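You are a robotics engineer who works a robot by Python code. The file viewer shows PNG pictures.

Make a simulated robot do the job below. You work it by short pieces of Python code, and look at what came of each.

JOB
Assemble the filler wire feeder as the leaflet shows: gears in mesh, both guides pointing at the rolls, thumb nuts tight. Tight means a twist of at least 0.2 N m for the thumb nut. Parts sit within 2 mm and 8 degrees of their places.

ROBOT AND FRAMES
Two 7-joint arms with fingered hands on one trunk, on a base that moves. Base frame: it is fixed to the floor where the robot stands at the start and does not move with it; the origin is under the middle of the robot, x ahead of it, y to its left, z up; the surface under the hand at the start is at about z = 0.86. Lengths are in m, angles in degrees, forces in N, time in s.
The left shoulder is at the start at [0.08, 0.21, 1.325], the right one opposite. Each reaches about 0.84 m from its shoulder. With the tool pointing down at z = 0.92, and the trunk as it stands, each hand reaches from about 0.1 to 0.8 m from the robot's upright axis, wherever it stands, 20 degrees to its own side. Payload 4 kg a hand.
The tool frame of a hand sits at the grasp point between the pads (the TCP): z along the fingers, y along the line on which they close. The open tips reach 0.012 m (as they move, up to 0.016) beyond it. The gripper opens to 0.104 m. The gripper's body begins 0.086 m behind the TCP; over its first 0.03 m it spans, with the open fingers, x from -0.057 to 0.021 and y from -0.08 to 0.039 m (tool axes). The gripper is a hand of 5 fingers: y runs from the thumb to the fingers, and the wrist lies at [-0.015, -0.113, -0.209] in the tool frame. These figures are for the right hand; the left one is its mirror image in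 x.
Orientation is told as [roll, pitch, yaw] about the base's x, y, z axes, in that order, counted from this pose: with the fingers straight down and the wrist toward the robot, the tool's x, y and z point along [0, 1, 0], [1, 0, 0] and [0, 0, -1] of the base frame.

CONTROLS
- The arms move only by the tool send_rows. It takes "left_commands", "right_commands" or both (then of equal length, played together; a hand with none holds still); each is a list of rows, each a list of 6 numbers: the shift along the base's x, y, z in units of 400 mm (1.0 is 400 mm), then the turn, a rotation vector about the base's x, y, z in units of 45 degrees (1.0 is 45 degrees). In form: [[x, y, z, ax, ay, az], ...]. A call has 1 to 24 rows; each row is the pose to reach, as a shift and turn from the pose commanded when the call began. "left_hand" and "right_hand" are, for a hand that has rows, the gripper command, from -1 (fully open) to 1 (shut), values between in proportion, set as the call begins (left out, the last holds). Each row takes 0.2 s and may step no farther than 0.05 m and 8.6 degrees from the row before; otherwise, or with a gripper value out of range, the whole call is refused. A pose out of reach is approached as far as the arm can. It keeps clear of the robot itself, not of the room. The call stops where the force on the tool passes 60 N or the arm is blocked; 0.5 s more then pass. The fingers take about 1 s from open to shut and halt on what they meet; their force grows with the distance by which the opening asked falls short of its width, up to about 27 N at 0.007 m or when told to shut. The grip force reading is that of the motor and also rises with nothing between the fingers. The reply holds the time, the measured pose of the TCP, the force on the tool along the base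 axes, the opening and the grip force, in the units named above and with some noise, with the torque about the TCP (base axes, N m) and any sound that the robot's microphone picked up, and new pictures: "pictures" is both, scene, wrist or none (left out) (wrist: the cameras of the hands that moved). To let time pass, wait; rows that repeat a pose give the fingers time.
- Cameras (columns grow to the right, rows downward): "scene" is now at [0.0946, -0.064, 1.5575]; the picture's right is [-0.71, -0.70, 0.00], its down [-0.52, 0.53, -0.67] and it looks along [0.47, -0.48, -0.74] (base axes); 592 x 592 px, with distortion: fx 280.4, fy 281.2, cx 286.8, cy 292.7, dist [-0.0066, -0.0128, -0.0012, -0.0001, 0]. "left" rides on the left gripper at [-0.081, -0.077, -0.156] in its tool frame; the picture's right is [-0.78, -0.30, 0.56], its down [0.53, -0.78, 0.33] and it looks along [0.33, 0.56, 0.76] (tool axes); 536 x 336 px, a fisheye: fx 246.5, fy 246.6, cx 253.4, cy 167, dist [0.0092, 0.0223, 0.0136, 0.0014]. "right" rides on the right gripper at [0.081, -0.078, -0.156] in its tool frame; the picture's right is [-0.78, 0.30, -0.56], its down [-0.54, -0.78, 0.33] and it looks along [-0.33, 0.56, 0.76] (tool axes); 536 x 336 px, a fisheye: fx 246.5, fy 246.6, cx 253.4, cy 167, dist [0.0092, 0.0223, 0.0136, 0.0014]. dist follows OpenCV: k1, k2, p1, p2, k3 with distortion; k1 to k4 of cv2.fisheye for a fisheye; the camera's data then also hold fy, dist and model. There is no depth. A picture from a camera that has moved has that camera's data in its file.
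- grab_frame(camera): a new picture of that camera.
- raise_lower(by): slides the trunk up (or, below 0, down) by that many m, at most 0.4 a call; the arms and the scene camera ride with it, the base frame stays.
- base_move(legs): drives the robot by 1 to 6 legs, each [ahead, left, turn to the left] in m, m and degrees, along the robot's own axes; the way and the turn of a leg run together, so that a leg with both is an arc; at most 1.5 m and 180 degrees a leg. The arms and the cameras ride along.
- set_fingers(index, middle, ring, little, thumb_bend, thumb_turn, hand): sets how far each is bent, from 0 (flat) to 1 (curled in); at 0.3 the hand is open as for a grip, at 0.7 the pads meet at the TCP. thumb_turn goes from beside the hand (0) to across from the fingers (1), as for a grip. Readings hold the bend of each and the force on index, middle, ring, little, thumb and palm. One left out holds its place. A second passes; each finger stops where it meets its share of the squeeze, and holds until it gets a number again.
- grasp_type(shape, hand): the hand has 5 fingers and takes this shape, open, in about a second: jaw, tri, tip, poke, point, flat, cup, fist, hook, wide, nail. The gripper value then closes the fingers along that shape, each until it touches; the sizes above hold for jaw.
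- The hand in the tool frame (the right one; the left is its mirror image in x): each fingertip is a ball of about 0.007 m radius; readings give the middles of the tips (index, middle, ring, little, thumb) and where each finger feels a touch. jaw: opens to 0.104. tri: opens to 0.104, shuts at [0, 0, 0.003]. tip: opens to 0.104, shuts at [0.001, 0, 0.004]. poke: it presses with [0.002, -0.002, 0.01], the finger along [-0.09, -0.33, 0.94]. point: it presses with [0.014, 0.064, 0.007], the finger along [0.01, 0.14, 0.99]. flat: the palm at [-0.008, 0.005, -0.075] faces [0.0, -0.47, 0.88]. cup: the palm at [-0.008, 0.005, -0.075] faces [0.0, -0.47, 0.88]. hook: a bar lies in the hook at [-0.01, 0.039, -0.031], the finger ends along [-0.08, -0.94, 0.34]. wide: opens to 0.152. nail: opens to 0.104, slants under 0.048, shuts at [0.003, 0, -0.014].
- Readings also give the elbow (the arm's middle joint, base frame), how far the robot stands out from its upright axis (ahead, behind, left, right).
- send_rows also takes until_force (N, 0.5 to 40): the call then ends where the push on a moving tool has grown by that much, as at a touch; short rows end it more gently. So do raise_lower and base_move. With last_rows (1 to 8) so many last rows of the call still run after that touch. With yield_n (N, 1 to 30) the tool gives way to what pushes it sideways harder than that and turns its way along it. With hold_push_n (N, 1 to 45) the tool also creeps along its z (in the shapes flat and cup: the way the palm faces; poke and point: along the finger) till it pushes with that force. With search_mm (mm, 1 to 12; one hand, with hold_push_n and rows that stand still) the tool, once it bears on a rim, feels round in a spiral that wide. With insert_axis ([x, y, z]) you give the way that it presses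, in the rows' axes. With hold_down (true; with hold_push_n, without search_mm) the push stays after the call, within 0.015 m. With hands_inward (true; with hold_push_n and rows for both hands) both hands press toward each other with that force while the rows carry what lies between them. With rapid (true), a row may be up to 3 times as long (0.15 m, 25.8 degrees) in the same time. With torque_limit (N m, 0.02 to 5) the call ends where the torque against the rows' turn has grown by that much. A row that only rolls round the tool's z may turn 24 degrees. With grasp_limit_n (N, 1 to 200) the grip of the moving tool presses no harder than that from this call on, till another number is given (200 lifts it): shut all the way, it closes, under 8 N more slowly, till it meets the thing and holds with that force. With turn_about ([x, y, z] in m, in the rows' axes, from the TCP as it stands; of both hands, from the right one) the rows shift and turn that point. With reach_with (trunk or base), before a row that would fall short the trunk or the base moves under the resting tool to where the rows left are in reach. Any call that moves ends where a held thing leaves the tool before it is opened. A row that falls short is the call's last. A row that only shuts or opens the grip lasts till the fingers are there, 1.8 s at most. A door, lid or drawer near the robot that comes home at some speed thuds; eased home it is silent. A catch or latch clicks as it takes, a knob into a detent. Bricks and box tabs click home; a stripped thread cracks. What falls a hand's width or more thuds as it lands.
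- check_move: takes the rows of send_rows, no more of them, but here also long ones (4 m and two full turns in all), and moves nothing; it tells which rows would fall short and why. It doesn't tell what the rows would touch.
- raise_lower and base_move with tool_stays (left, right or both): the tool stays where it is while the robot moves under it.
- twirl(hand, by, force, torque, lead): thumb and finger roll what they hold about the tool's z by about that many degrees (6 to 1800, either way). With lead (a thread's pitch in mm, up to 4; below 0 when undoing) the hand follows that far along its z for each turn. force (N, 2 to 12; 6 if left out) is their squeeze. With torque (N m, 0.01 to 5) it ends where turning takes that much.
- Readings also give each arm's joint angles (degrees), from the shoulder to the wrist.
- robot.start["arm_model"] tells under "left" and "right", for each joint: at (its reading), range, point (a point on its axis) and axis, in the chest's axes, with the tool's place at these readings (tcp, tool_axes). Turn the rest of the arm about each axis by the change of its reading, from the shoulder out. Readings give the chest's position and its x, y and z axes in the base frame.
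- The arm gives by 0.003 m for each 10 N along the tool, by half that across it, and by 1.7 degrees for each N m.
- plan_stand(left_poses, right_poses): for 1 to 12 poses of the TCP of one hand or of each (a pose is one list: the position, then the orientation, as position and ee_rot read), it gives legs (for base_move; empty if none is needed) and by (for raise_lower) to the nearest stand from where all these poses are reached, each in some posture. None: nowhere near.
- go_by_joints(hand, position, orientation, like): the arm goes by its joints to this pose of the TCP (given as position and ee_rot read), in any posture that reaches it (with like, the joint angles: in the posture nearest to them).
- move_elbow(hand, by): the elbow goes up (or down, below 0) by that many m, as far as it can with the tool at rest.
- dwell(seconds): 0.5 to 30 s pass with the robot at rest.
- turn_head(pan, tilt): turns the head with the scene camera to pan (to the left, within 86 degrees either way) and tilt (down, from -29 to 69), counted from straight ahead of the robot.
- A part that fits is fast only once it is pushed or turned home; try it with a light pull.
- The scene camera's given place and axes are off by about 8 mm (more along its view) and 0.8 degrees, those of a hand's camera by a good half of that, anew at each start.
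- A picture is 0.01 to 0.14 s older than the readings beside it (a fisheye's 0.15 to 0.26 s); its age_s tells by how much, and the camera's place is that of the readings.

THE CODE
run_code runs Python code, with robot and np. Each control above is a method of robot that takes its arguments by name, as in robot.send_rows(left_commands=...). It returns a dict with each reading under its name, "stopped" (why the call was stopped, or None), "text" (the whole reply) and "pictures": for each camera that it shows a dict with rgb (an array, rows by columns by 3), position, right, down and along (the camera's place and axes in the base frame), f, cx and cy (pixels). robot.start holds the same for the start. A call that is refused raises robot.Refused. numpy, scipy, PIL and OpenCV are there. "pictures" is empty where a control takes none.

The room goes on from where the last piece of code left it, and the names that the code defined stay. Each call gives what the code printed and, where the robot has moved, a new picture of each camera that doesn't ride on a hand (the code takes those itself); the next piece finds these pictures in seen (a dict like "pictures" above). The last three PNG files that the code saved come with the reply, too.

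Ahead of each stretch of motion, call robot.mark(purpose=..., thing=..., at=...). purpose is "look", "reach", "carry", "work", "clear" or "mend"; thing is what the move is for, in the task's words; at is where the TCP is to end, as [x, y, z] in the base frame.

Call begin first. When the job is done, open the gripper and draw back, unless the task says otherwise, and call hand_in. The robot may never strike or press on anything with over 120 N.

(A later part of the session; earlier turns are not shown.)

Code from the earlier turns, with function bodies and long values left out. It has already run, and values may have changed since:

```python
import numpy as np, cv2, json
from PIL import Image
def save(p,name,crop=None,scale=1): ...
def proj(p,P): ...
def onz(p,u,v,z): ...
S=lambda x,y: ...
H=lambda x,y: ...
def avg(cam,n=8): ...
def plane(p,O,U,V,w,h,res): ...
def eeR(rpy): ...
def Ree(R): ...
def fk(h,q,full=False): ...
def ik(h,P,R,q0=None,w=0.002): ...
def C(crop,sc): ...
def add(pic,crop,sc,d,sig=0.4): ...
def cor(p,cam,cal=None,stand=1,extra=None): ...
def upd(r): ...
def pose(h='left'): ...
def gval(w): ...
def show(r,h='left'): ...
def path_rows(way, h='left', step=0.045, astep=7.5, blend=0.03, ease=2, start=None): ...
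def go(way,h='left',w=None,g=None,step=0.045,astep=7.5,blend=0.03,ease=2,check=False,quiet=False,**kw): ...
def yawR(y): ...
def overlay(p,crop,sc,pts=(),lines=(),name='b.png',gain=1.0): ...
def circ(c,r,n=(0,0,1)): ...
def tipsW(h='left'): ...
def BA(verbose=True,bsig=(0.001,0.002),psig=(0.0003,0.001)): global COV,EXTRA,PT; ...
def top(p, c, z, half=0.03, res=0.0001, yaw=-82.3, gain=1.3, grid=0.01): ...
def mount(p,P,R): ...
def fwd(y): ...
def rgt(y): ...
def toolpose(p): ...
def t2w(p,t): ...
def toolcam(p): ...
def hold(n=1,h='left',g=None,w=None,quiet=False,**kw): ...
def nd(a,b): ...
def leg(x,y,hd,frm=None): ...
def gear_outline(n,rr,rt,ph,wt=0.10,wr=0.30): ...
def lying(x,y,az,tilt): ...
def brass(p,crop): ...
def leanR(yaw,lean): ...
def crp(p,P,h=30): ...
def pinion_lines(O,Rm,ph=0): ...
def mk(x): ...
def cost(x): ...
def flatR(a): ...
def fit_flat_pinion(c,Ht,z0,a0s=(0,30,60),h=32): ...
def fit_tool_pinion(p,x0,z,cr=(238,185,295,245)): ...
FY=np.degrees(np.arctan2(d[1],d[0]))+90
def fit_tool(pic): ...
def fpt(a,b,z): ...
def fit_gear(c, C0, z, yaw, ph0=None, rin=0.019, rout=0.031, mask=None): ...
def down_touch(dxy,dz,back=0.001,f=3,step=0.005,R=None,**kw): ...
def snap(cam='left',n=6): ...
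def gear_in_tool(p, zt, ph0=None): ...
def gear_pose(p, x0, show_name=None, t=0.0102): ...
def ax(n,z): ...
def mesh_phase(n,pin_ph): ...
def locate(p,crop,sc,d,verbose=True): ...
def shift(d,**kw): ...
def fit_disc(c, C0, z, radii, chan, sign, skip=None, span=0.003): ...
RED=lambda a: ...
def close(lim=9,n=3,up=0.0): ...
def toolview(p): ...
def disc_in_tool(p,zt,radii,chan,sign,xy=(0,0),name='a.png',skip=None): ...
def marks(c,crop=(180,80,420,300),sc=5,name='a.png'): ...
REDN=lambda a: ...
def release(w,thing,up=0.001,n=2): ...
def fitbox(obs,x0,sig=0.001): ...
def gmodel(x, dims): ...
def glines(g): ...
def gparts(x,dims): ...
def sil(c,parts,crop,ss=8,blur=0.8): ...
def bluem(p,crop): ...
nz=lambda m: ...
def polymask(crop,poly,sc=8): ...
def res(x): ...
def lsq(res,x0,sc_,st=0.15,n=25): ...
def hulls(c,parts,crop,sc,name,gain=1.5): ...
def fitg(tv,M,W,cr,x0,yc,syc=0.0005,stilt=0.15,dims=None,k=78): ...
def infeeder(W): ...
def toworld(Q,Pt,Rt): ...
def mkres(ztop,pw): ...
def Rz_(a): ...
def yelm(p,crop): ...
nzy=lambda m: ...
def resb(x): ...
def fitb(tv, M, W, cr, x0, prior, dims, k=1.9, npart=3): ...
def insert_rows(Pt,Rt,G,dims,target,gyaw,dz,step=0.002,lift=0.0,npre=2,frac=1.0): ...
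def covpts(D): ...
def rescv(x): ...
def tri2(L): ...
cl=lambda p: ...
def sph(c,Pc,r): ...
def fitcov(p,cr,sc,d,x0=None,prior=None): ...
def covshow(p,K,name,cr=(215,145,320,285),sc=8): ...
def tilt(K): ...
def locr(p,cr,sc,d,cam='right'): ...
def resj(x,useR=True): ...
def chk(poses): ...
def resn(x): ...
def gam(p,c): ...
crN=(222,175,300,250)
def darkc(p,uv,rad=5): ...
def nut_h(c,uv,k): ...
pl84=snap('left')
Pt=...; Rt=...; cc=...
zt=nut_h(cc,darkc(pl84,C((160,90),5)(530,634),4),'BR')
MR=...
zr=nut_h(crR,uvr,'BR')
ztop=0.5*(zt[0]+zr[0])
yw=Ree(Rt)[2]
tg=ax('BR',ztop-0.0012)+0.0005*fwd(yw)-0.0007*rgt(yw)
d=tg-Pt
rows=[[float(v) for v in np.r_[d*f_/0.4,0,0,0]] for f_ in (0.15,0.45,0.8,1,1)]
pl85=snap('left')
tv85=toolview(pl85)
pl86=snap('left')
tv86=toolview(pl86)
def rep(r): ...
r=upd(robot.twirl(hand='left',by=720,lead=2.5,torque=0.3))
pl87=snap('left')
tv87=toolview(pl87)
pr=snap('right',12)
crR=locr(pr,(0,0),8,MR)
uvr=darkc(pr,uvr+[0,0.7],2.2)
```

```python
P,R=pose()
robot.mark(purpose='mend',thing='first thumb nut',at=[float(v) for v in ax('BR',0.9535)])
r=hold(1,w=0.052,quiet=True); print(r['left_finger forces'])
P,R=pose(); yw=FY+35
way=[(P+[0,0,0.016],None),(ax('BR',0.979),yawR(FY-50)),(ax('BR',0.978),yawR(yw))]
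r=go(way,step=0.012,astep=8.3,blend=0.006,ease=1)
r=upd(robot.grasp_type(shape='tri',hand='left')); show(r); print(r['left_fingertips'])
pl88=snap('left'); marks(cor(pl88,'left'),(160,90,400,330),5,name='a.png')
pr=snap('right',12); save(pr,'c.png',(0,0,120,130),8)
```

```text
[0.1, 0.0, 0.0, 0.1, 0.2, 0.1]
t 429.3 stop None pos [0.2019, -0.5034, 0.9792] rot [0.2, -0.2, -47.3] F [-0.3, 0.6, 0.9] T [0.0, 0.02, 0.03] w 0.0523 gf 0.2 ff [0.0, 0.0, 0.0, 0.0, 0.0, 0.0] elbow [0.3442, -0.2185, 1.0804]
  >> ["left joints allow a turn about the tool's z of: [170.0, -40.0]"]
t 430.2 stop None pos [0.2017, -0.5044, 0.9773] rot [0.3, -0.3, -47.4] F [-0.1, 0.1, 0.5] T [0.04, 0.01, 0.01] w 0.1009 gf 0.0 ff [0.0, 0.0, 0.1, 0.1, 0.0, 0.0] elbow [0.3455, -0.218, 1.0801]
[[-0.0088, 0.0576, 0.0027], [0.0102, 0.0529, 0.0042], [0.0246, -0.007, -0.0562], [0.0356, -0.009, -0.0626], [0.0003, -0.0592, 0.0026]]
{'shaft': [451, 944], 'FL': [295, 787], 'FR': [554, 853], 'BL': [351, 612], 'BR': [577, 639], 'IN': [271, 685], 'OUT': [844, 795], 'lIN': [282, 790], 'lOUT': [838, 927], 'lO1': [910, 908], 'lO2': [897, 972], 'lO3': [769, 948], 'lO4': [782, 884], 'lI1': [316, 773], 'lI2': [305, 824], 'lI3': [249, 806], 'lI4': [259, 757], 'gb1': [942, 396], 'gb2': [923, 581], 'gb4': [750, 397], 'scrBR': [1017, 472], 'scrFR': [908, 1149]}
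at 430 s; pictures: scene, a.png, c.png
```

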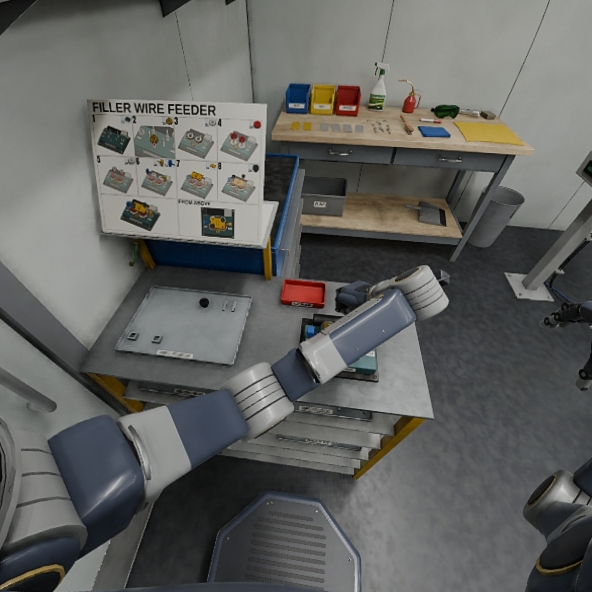

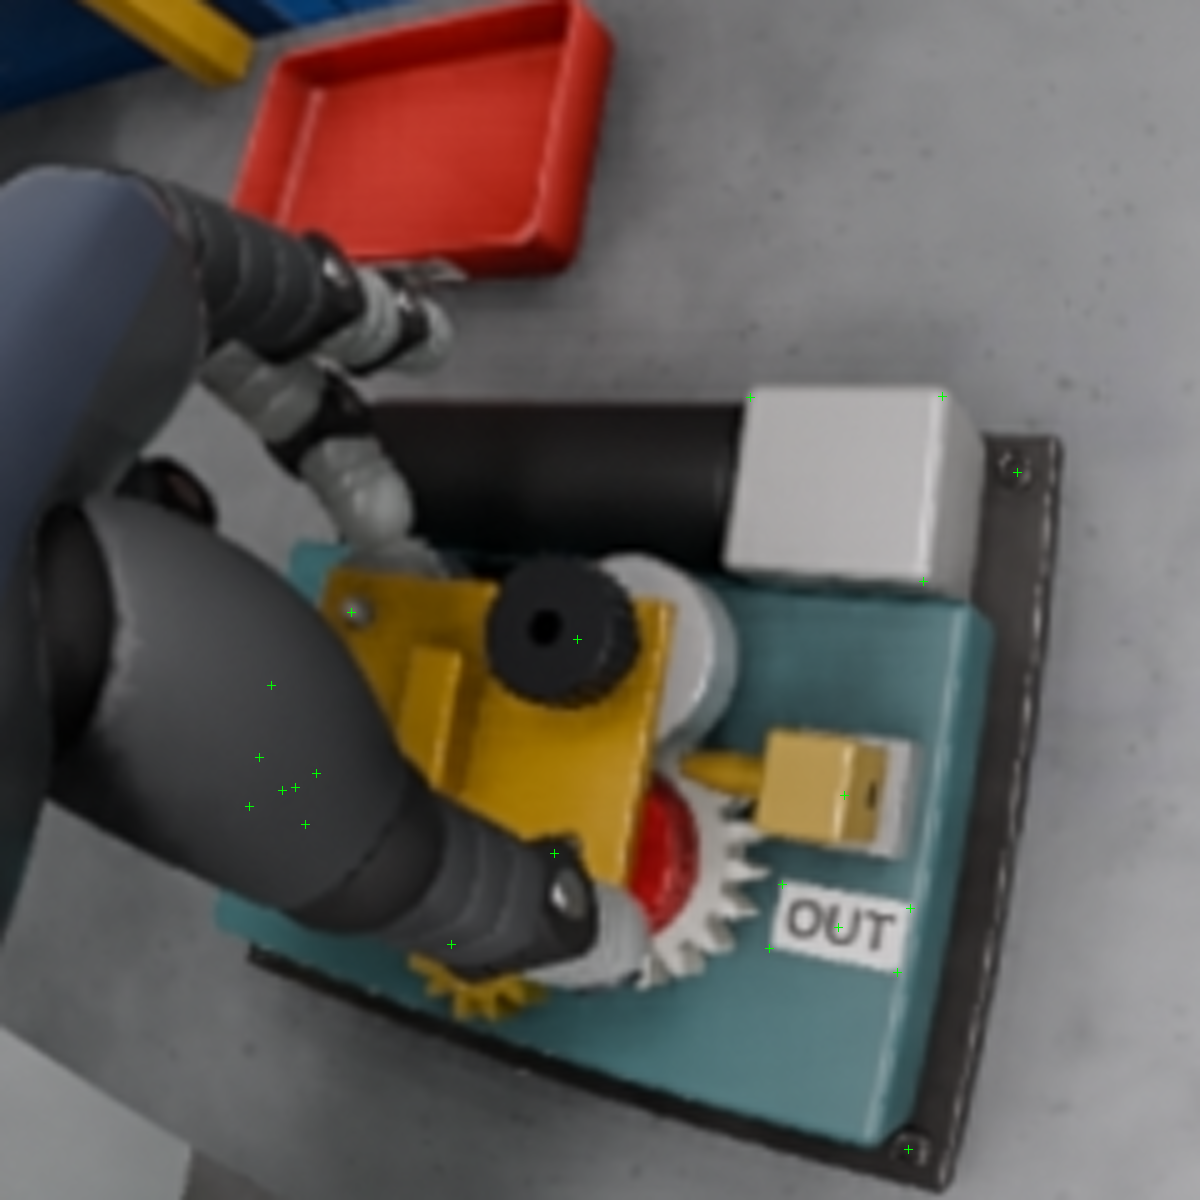

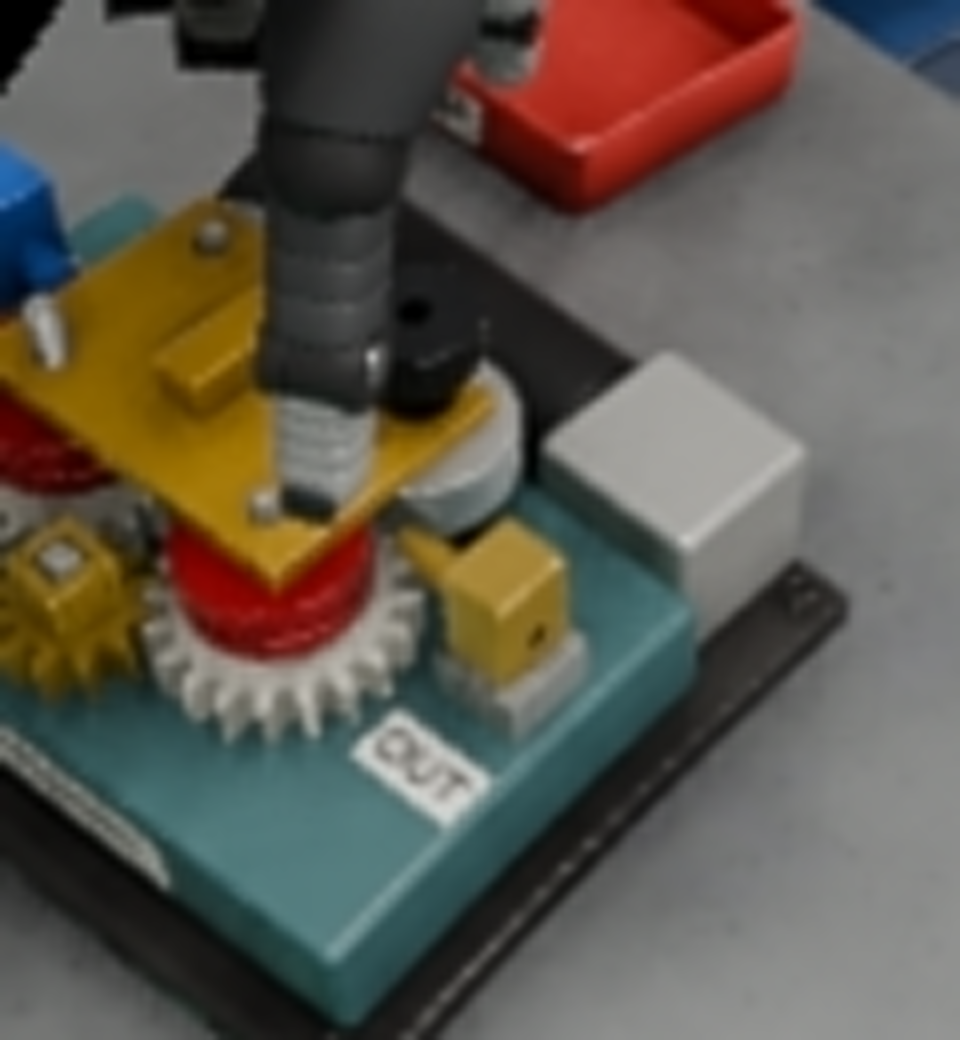

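```python
Pt,Rt,cc=locate(pl88,(160,90),5,{'lO1':(909,904),'lO2':(896,969),'lO3':(770,945),'lO4':(783,881),'gb1':(943,388),'gb4':(751,387),'scrBR':(1014,468),'scrFR':(908,1149),'BL':(352,611)})
uv=darkc(pl88,C((160,90),5)(546,628),4); print(Pt,nut_h(cc,uv,'BR'),infeeder(onz(cc,*uv,0.9548)))
yw=FY+35
tg=ax('BR',0.9530)+0.0005*fwd(yw)+0.0005*rgt(yw); d=tg-Pt; print(d)
rows=[[float(v) for v in np.r_[d*f_/0.4,0,0,0]] for f_ in (0.1,0.35,0.65,0.9,1)]
r=upd(robot.send_rows(left_commands=rows,left_hand=gval(0.038),until_force=3)); show(r)
r=close(lim=22,n=5)
pl89=snap('left'); tv89=toolview(pl89)
overlay(gam(pl89,tv89),crN,12,[np.array([-0.0005,0.0005,0.0018])],name='b.png')
```

```text
locate shift [ 0.1  0.8 -1.1] [ 0.   -0.02 -0.01] rms 0.42
[ 0.2017 -0.5028  0.9774] (np.float64(0.9551486292533498), array([ 0.12, -0.37])) [[ 29.7272  19.2022 954.8   ]]
[-0.0001 -0.002  -0.0244]
t 431.9 stop None pos [0.2014, -0.5062, 0.9528] rot [0.3, -0.3, -47.4] F [-0.2, 0.6, -0.1] T [0.02, -0.01, 0.02] w 0.0374 gf 0.1 ff [0.1, 0.0, 0.1, 0.0, 0.1, 0.0] elbow [0.3472, -0.2144, 1.0741]
  >> ["left joints allow a turn about the tool's z of: [160.0, -40.0]"]
t 434.0 stop None pos [0.2014, -0.5064, 0.9528] rot [0.3, -0.3, -47.4] F [-0.9, -0.4, -0.1] T [0.01, -0.03, -0.01] w 0.0187 gf 16.0 ff [6.5, 6.2, 0.0, 0.1, 12.5, 0.0] elbow [0.3472, -0.2144, 1.0741]
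  >> ['left_mean force: [0.2, -0.62, 0.17]', 'left_touch: [[-0.0068, 0.0105, 0.0036], [0.0075, 0.0094, 0.0039], -, -, [-0.0001, -0.0123, 0.002]]', 'right_mean force: [0.0, -0.02, -0.01]', "left joints allow a turn about the tool's z of: [160.0, -40.0]"]
[[-0.0088, 0.014, 0.004], [0.0091, 0.0153, 0.0027], [0.0248, -0.0074, -0.0631], [0.0362, -0.0063, -0.0679], [-0.0001, -0.0183, 0.0015]]
at 434 s; pictures: scene, b.png
```

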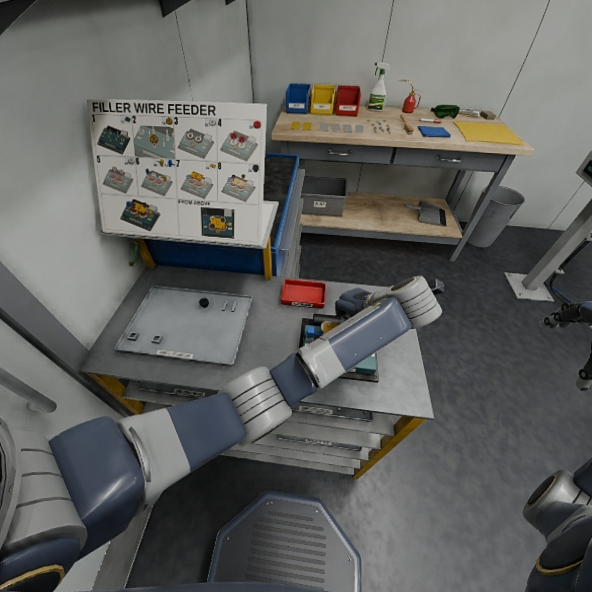

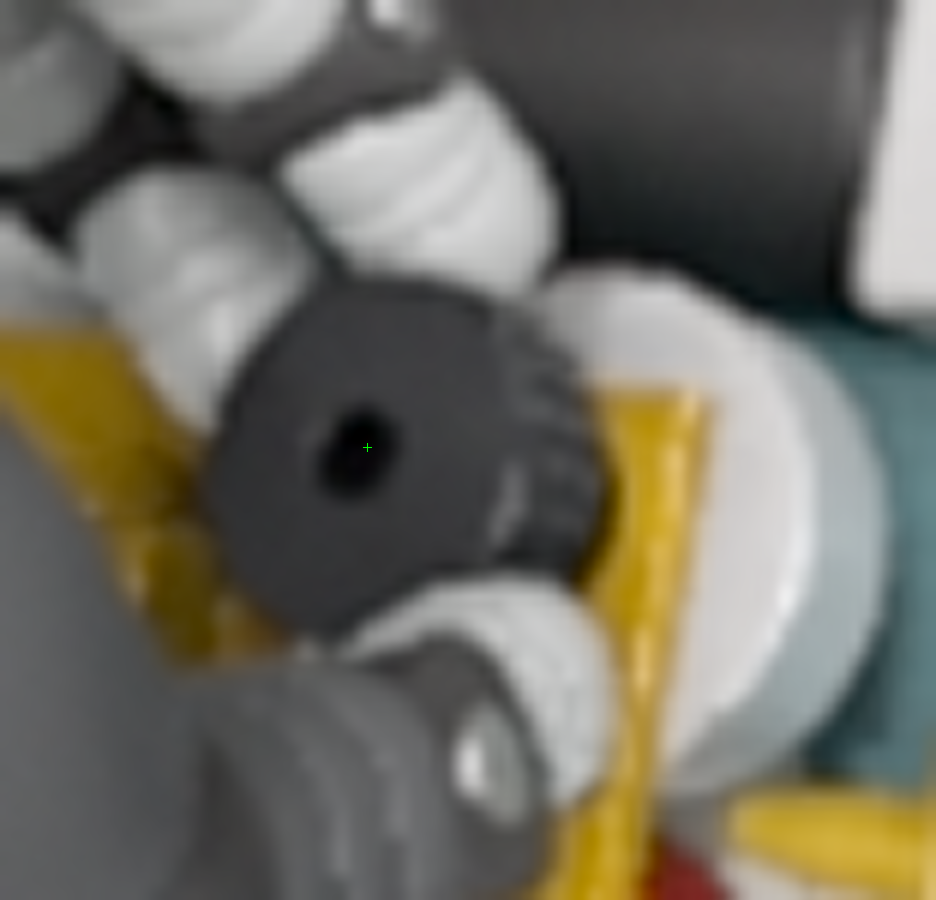

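```python
def tighten(total=66,step=3,lim=0.3,off=(-0.0007,0.001),**kw):
    P,R=pose(); yw=Ree(R)[2]; ta=off[0]*fwd(yw)-off[1]*rgt(yw); n=int(round(total/step))
    rows=[[0,0,0,0,0,-step*(i+1)/45] for i in range(n)]
    r=upd(robot.send_rows(left_commands=rows,torque_limit=lim,turn_about=[float(v) for v in ta],**kw)); rep(r); print('turned',round(yw-r['left_ee_rot'][2],1)); return r
robot.mark(purpose='work',thing='first thumb nut',at=[float(v) for v in ax('BR',0.953)])
r=tighten()
pl90=snap('left'); tv90=toolview(pl90)
overlay(gam(pl90,tv90),crN,12,[np.array([-0.0005,0.0005,0.0018])],name='b.png')
```

```text
['time: 440.9', 'left_position: [0.2031, -0.5097, 0.9587]', 'left_ee_rot: [0.1, -0.9, -112.8]', 'left_contact_force: [1.0, -9.3, 5.0]', 'left_wrist_torque: [-0.07, -0.01, 0.12]', 'left_grip_width: 0.0', 'left_grip_force: 22.4', 'left_finger forces: [14.6, 0.1, 0.1, 0.0, 19.5, 0.0]', 'left_fingertips: [[-0.0157, 0.0065, 0.0036], [0.0114, 0.0047, 0.0041], [0.0252, -0.0043, -0.0661], [0.0374, -0.0058, -0.0702], [0.0106, 0.0019, -0.003]]', 'left_touch: [[-0.0115, 0.005, 0.0038], -, -, -, [0.0095, 0.0016, 0.0039]]', "left joints allow a turn about the tool's z of: [100.0, -110.0]"]
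turned 65.4
at 441 s; pictures: scene, b.png
```

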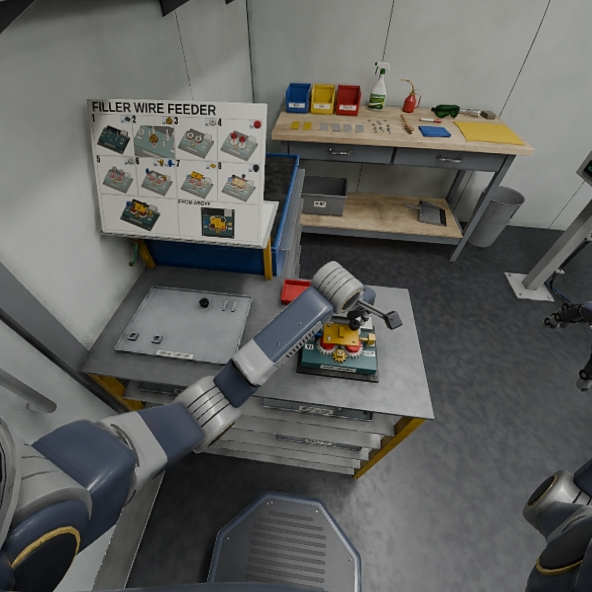

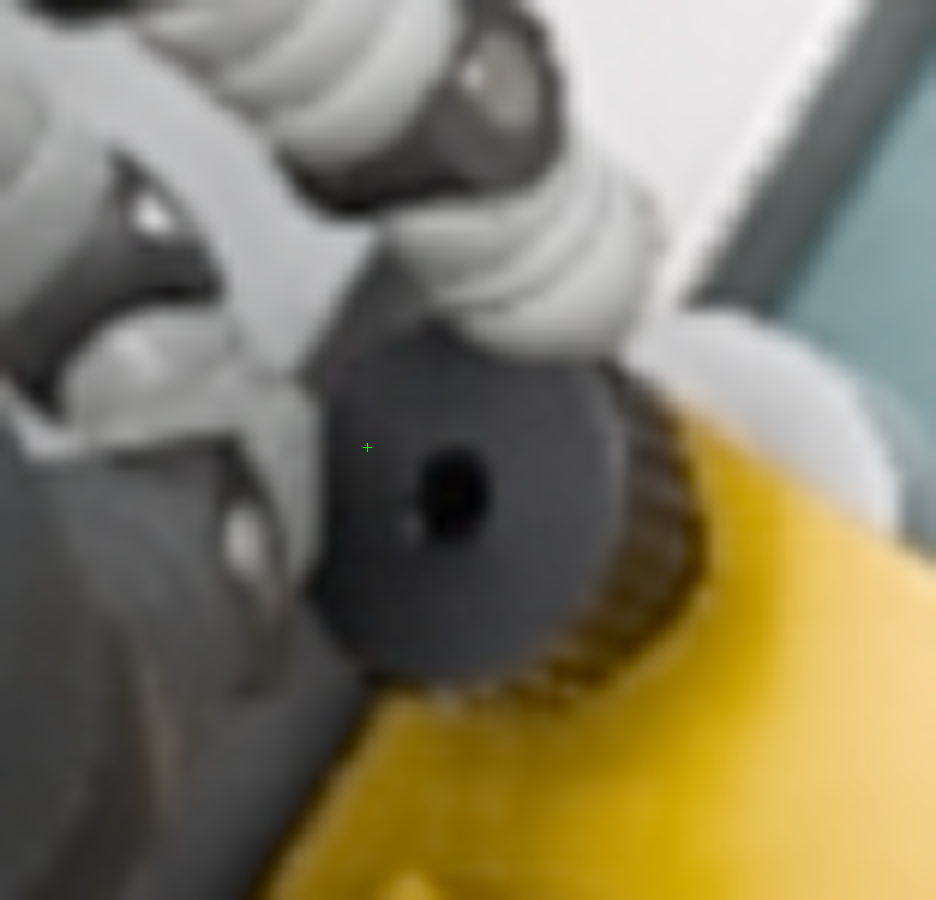

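```python
robot.mark(purpose='mend',thing='first thumb nut',at=[float(v) for v in ax('BR',0.951)])
r=hold(3,w=0.040); print(r['left_fingertips'])
r=upd(robot.dwell(seconds=0.5))
pl91=snap('left'); tv91=toolview(pl91); marks(cor(pl91,'left'),(160,90,400,330),5,name='a.png')
pr=snap('right',12); save(pr,'c.png',(0,0,120,130),8)
crR=locr(pr,(0,0),8,MR); uvr=darkc(pr,uvr,2.2); print(uvr,nut_h(crR,uvr,'BR'))
```

```text
t 443.6 stop None pos [0.203, -0.5095, 0.9594] rot [0.5, -0.7, -112.9] F [0.7, -0.9, -0.8] T [0.03, -0.04, 0.03] w 0.0419 gf 0.0 ff [0.1, 0.0, 0.1, 0.1, 0.0, 0.0] elbow [0.4304, -0.1955, 1.0336]
  >> ['left_mean force: [-1.02, -4.5, 3.82]', 'right_mean force: [-0.02, -0.07, 0.05]', "left joints allow a turn about the tool's z of: [100.0, -100.0]"]
[[-0.0089, 0.0268, 0.0037], [0.0098, 0.0265, 0.0045], [0.025, -0.0076, -0.0554], [0.0365, -0.0082, -0.0618], [-0.0006, -0.029, 0.0024]]
{'shaft': [788, 1010], 'FL': [505, 1067], 'FR': [728, 768], 'BL': [379, 919], 'BR': [534, 637], 'IN': [411, 1142], 'OUT': [831, 510], 'lOUT': [966, 592], 'lO1': [974, 512], 'lO2': [1033, 543], 'lO3': [959, 673], 'lO4': [901, 638], 'lI1': [537, 1164], 'gb1': [558, 315], 'gb2': [687, 381], 'gb4': [461, 481], 'scrBR': [672, 353]}
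locr [ 1.9 -0.5 -1.4] [0.04 0.09 0.06] [[0.7, -0.1], [-0.3, -0.1], [-0.5, 0.1], [0.2, 0.0], [0.0, -0.1], [0.4, 0.4], [-0.1, -0.8], [0.3, 0.8], [-0.2, -0.4], [-0.7, 0.2]]
[51.1948 38.232 ] (np.float64(0.9553581955558252), array([ 0.17, -0.01]))
at 444 s; pictures: scene, a.png, c.png
```

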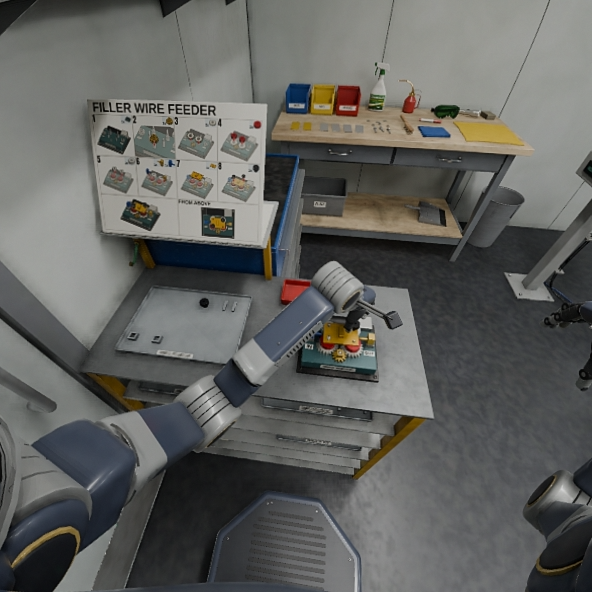

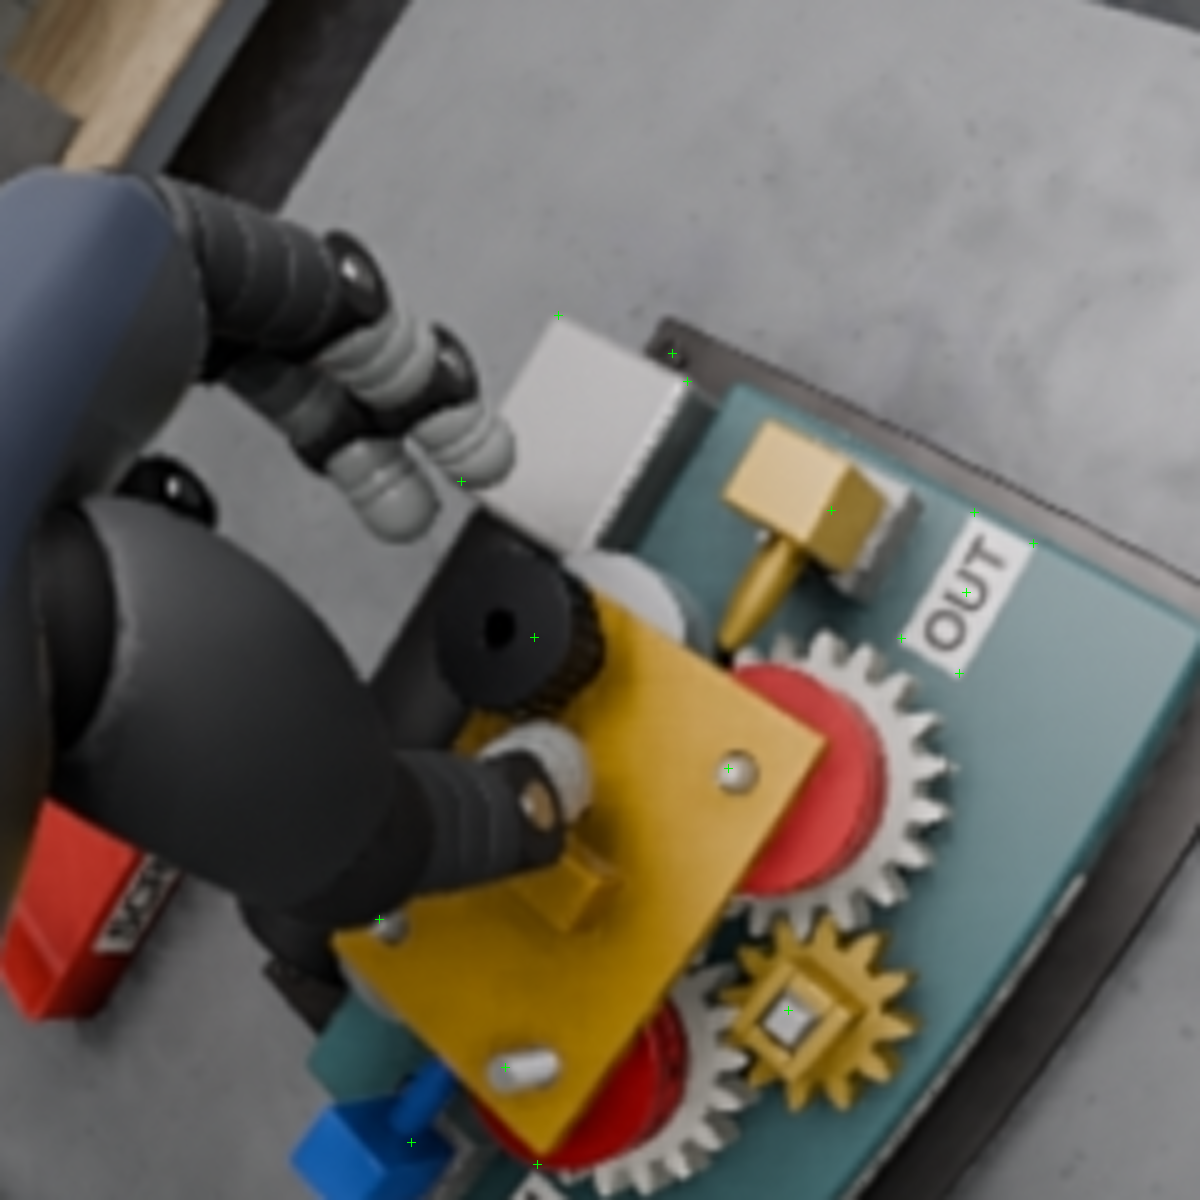

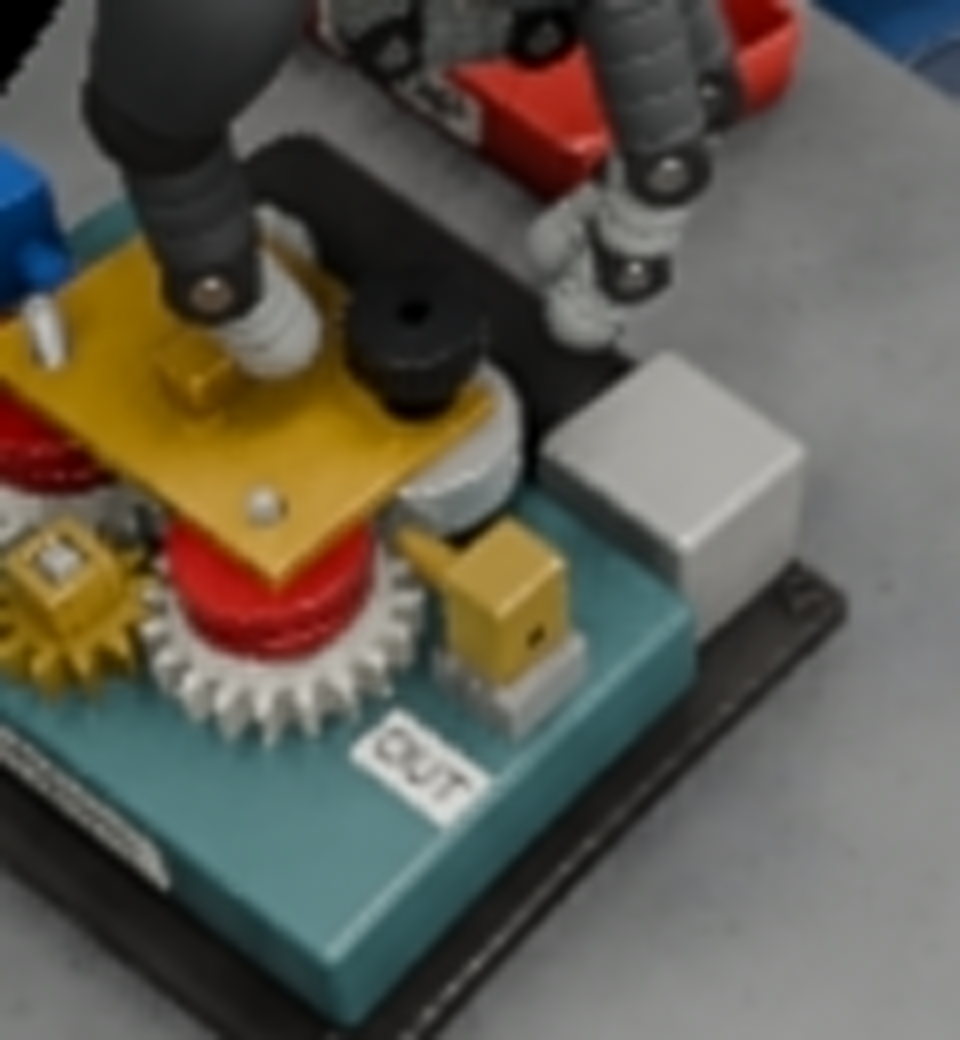

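```python
Pt,Rt,cc=locate(pl91,(160,90),5,{'shaft':(789,1016),'lO1':(974,513),'lO2':(1034,545),'lO3':(958,677),'lO4':(902,640),'gb1':(559,316),'gb2':(688,383),'scrBR':(672,355),'FR':(730,773),'FL':(505,1073)})
uv=darkc(pl91,C((160,90),5)(499,628),4); print(Pt,nut_h(cc,uv,'BR'))
P,R=pose(); yw=FY+25
tg=ax('BR',0.9505)+0.0007*fwd(yw)+0.0003*rgt(yw)+(P-Pt)
r=go([(np.r_[tg[:2],P[2]-0.001],yawR(FY-15)),(tg,yawR(yw))],w=0.037,step=0.004,astep=8,blend=0.003,ease=1)
r=close(lim=16,n=5)
r=upd(robot.dwell(seconds=0.6)); rep(r)
pl92=snap('left'); tv92=toolview(pl92)
overlay(gam(pl92,tv92),crN,12,[np.array([-0.0007,0.0003,0.0045])],name='b.png')
print(onz(tv92,*darkc(pl92,proj(tv92,np.array([-0.0007,0.0003,0.0045]))[0]),0.0045))
```

```text
locate shift [-0.3 -0.7 -0.4] [ 0.02 -0.02 -0.01] rms 0.2
[ 0.2021 -0.5084  0.9584] (np.float64(0.9553883266505275), array([ 0.1, -0.3]))
t 446.1 stop None pos [0.1997, -0.5018, 0.9457] rot [-0.3, 0.5, -57.8] F [0.5, -0.2, -0.4] T [0.03, 0.01, -0.02] w 0.0368 gf 0.1 ff [0.0, 0.0, 0.0, 0.0, 0.0, 0.0] elbow [0.3631, -0.2039, 1.0596]
  >> ["left joints allow a turn about the tool's z of: [150.0, -50.0]"]
t 448.3 stop None pos [0.2006, -0.5007, 0.945] rot [-0.2, 0.8, -58.0] F [-1.1, 0.2, -0.2] T [0.1, 0.03, -0.03] w 0.0191 gf 16.3 ff [7.0, 9.7, 0.1, 0.0, 18.3, 0.0] elbow [0.3613, -0.2035, 1.0574]
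  >> ['left_mean force: [-0.35, -0.25, -0.06]', 'left_touch: [[-0.0085, 0.0153, 0.0], [0.0085, 0.013, 0.0039], -, -, [-0.0021, -0.0108, 0.0034]]', 'right_mean force: [0.06, -0.09, 0.15]', "left joints allow a turn about the tool's z of: [150.0, -50.0]"]
[[-0.0089, 0.0179, 0.0044], [0.0088, 0.0156, 0.0029], [0.026, -0.0062, -0.0639], [0.0363, -0.0062, -0.0699], [-0.0008, -0.0121, 0.0016]]
['time: 448.9', 'left_position: [0.2006, -0.5007, 0.945]', 'left_ee_rot: [-0.2, 0.8, -58.0]', 'left_contact_force: [-1.0, 0.1, 0.3]', 'left_mean force: [-1.16, 0.73, -0.12]', 'left_wrist_torque: [0.07, 0.03, 0.01]', 'left_grip_width: 0.0191', 'left_grip_force: 15.9', 'left_finger forces: [6.8, 9.5, 0.0, 0.1, 18.3, 0.0]', 'left_fingertips: [[-0.0089, 0.0179, 0.0044], [0.0088, 0.0156, 0.0029], [0.0242, -0.0053, -0.065], [0.0373, -0.005, -0.0707], [-0.0015, -0.014, 0.0019]]', 'left_touch: [[-0.008, 0.015, -0.0003], [0.0092, 0.0131, 0.0038], -, -, [-0.0022, -0.0107, 0.004]]']
[-0.0006 -0.0001  0.0045]
at 449 s; pictures: scene, b.png
```

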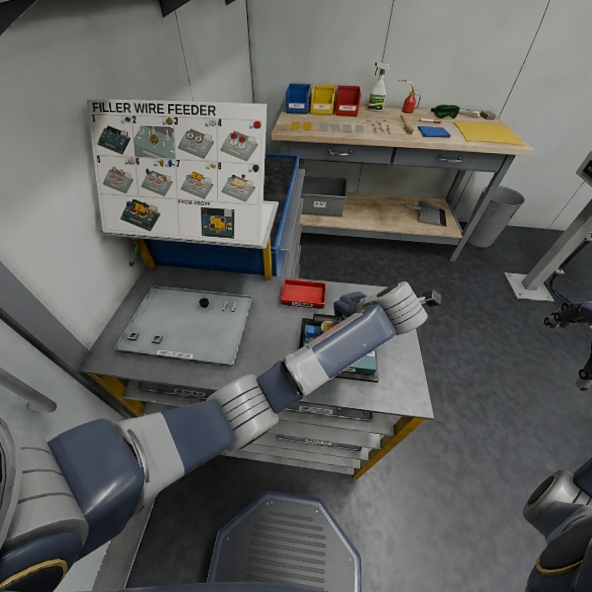

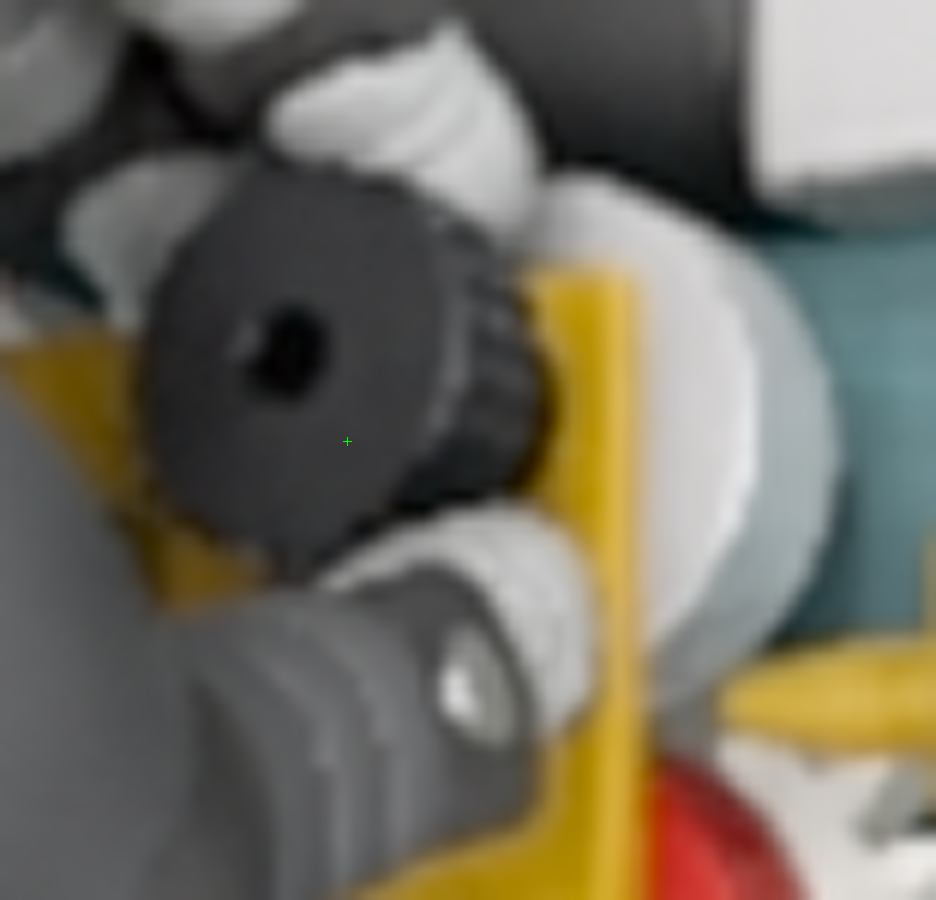

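```python
uv=darkc(pl92,C(crN[:2],12)(286,353)); print([(onz(tv92,*uv,z_)*1000).round(1).tolist() for z_ in (0.008,0.009,0.010,0.011)])
ncur=onz(tv92,*uv,0.0098)
def turn_step(deg,off,n=3,up=0.0,**kw):
    P,R=pose(); yw=Ree(R)[2]; ta=off[0]*fwd(yw)-off[1]*rgt(yw)
    rows=[[0,0,up*(i+1)/n/0.4,0,0,-deg*(i+1)/n/45] for i in range(n)]
    r=upd(robot.send_rows(left_commands=rows,turn_about=[float(v) for v in ta],**kw))
    print('t',r['time'],r['stopped'],r['left_position'],r['left_ee_rot'],'F',r['left_contact_force'],'T',r['left_wrist_torque'],'ff',r['left_finger forces'],'gf',r['left_grip_force'])
    print('   tips',[r['left_fingertips'][i] for i in (0,1,4)],'touch',[r['left_touch'][i] for i in (0,1,4)])
    Tq=np.array(r['left_wrist_torque'])-np.cross(ta,r['left_contact_force']); print('   torque about the nut',round(Tq[2],3)); return r
robot.mark(purpose='work',thing='first thumb nut',at=[float(v) for v in ax('BR',0.946)])
r=turn_step(12,ncur,n=3,up=0.001)
pl93=snap('left'); tv93=toolview(pl93)
overlay(gam(pl93,tv93),crN,12,[ncur],name='b.png')
```

```text
[[5.1, 0.8, 8.0], [4.6, 0.3, 9.0], [4.0, -0.3, 10.0], [3.4, -0.8, 11.0]]
t 449.9 None [0.2013, -0.5002, 0.9447] [-0.1, 0.7, -69.5] F [0.4, 1.6, -2.3] T [0.15, 0.1, 0.09] ff [6.8, 13.3, 0.0, 0.1, 19.2, 0.1] gf 15.7
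   tips [[-0.0102, 0.0181, 0.0041], [0.0101, 0.015, 0.0027], [-0.0031, -0.0135, 0.0022]] touch [[-0.0064, 0.0164, -0.0011], [0.008, 0.0131, 0.0019], [-0.0034, -0.011, 0.0028]]
   torque about the nut 0.085
at 450 s; pictures: scene, b.png
```

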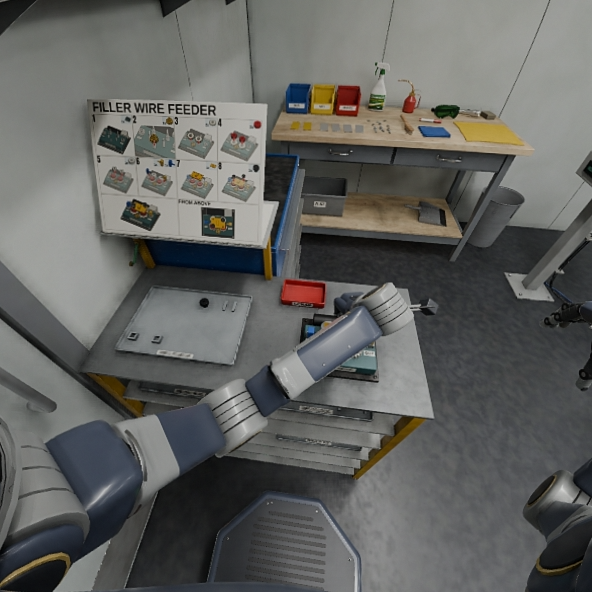

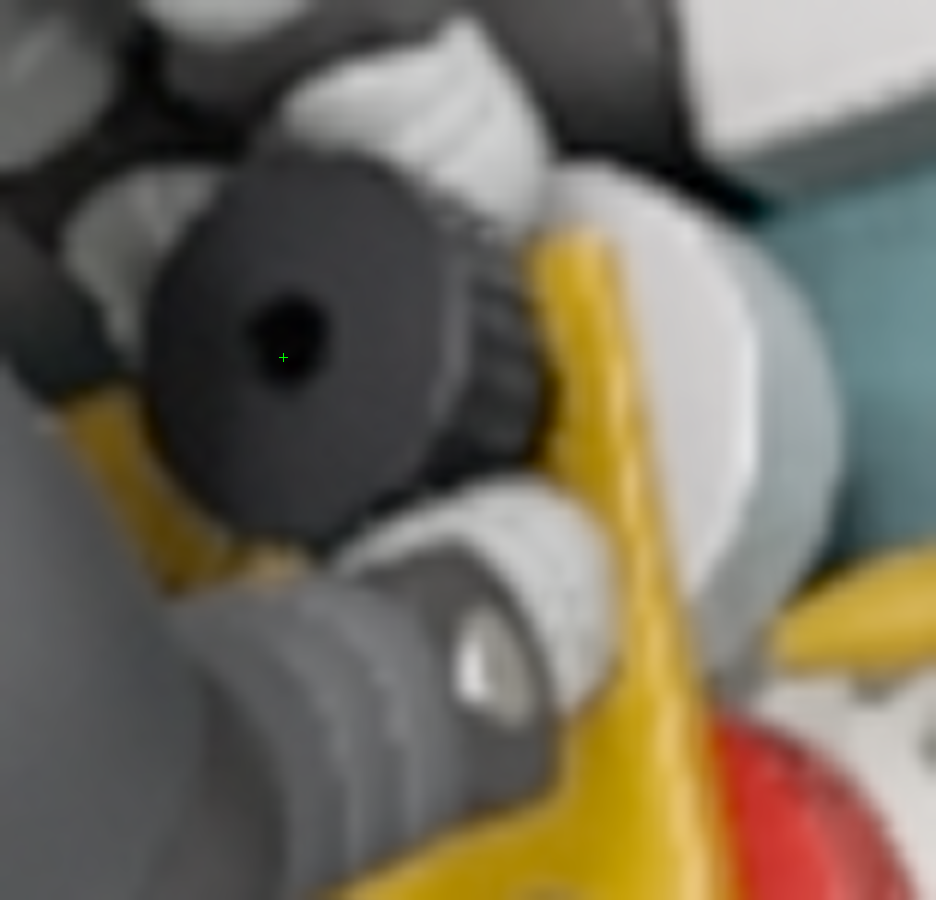

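```python
ncur=onz(tv93,*darkc(pl93,uv+[0,-1]),0.0100); print(ncur)
pics=[pl92,pl93]
for i in range(3):
    r=turn_step(10,ncur,n=2)
    pics.append(snap('left'))
    if r['left_wrist_torque'][2]>0.26 or r['left_fingertips'][4][0]<-0.009 or r['left_grip_width']<0.013: break
ims=[overlay(gam(p,toolview(p)),(230,180,285,235),7,name=None) for p in pics]
Image.fromarray(np.hstack(ims)).save('b.png')
```

```text
[ 0.0051 -0.0001  0.01  ]
t 450.7 None [0.2035, -0.5001, 0.9453] [-0.3, 1.0, -79.4] F [1.3, 2.3, -3.2] T [0.16, 0.09, 0.26] ff [7.7, 18.3, 0.0, 0.1, 22.0, 0.0] gf 16.1
   tips [[-0.0102, 0.0181, 0.0041], [0.0091, 0.0132, 0.0033], [-0.0031, -0.0135, 0.0022]] touch [[-0.0081, 0.0166, -0.001], [0.0089, 0.0123, 0.0022], [-0.0044, -0.0109, 0.003]]
   torque about the nut 0.25
t 451.5 None [0.2038, -0.5001, 0.9451] [-0.2, 0.9, -89.7] F [1.8, 1.3, 0.5] T [0.23, 0.03, 0.29] ff [8.9, 22.2, 0.0, 0.0, 26.4, 0.1] gf 16.5
   tips [[-0.0093, 0.0176, 0.0044], [0.0098, 0.0129, 0.0025], [-0.0027, -0.0111, 0.0025]] touch [[-0.0087, 0.0155, -0.0009], [0.0093, 0.0123, 0.0028], [-0.0041, -0.0113, 0.0044]]
   torque about the nut 0.28
at 451 s; pictures: scene, b.png
```

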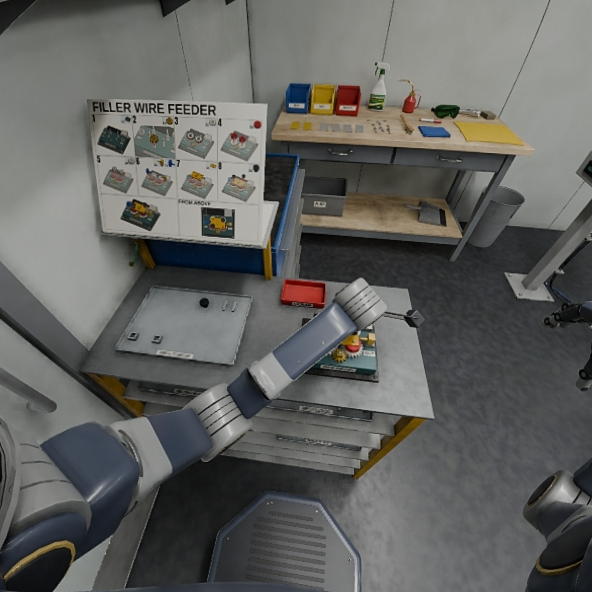

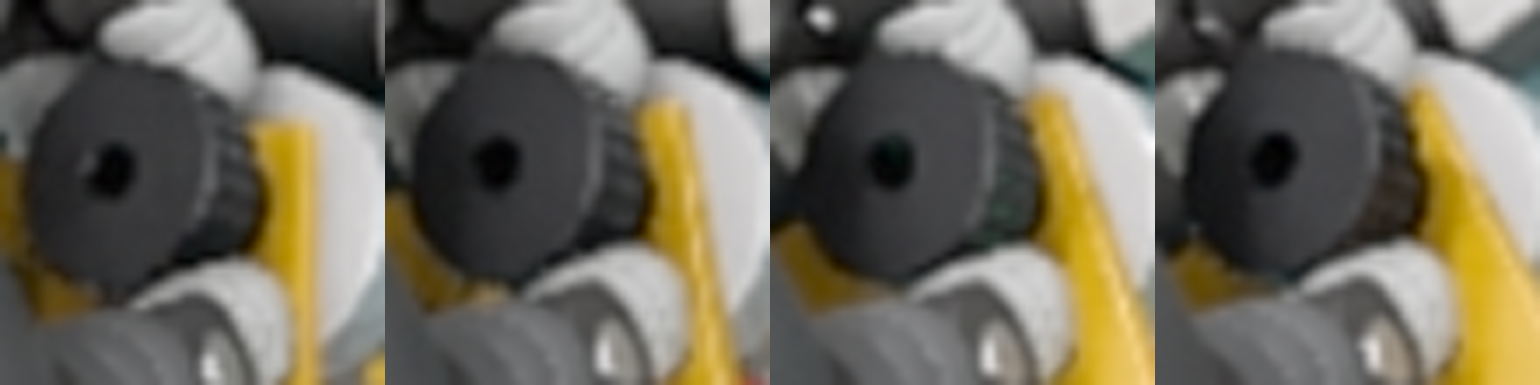

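```python
p=pics[-1]; ncur=onz(toolview(p),*darkc(p,uv+[0,-1]),0.0098); print(ncur)
robot.mark(purpose='mend',thing='first thumb nut',at=[float(v) for v in ax('BR',0.9497)])
r=hold(2,w=0.036,quiet=True); print(r['left_finger forces'],r['left_position'])
P,R=pose(); yw0=Ree(R)[2]; yw=FY+28
axis=P+ncur[0]*fwd(yw0)-ncur[1]*rgt(yw0)
tg=axis+0.0005*fwd(yw)+[0,0,0.0045]
r=go([(tg,yawR(yw))],step=0.004,astep=8,ease=1)
r=upd(robot.dwell(seconds=0.5))
pl94=snap('left'); tv94=toolview(pl94); marks(cor(pl94,'left'),(160,90,400,330),5,name='a.png')
overlay(gam(pl94,tv94),crN,12,[np.array([-0.0005,0.0,0.0053])],name='b.png')
```

```text
[ 0.0054 -0.0004  0.0098]
[0.1, 0.0, 0.0, 0.1, 0.0, 0.0] [0.2024, -0.5011, 0.9461]
t 454.7 stop None pos [0.2028, -0.5055, 0.9519] rot [0.1, 0.1, -54.3] F [-0.8, 0.2, -0.7] T [0.02, -0.01, -0.03] w 0.0354 gf 0.0 ff [0.0, 0.0, 0.0, 0.1, 0.1, 0.0] elbow [0.358, -0.2092, 1.0645]
  >> ["left joints allow a turn about the tool's z of: [160.0, -50.0]"]
{'shaft': [401, 983], 'FL': [212, 824], 'FR': [497, 864], 'BL': [257, 630], 'BR': [496, 621], 'IN': [190, 727], 'OUT': [816, 765], 'lIN': [214, 841], 'lOUT': [828, 917], 'lO1': [906, 884], 'lO2': [901, 959], 'lO3': [755, 949], 'lO4': [761, 877], 'lI1': [247, 819], 'lI2': [241, 875], 'lI3': [182, 862], 'lI4': [187, 809], 'gb1': [871, 320], 'gb2': [875, 520], 'gb4': [665, 352], 'scrBR': [965, 405], 'scrFR': [940, 1158]}
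at 455 s; pictures: scene, a.png, b.png
```

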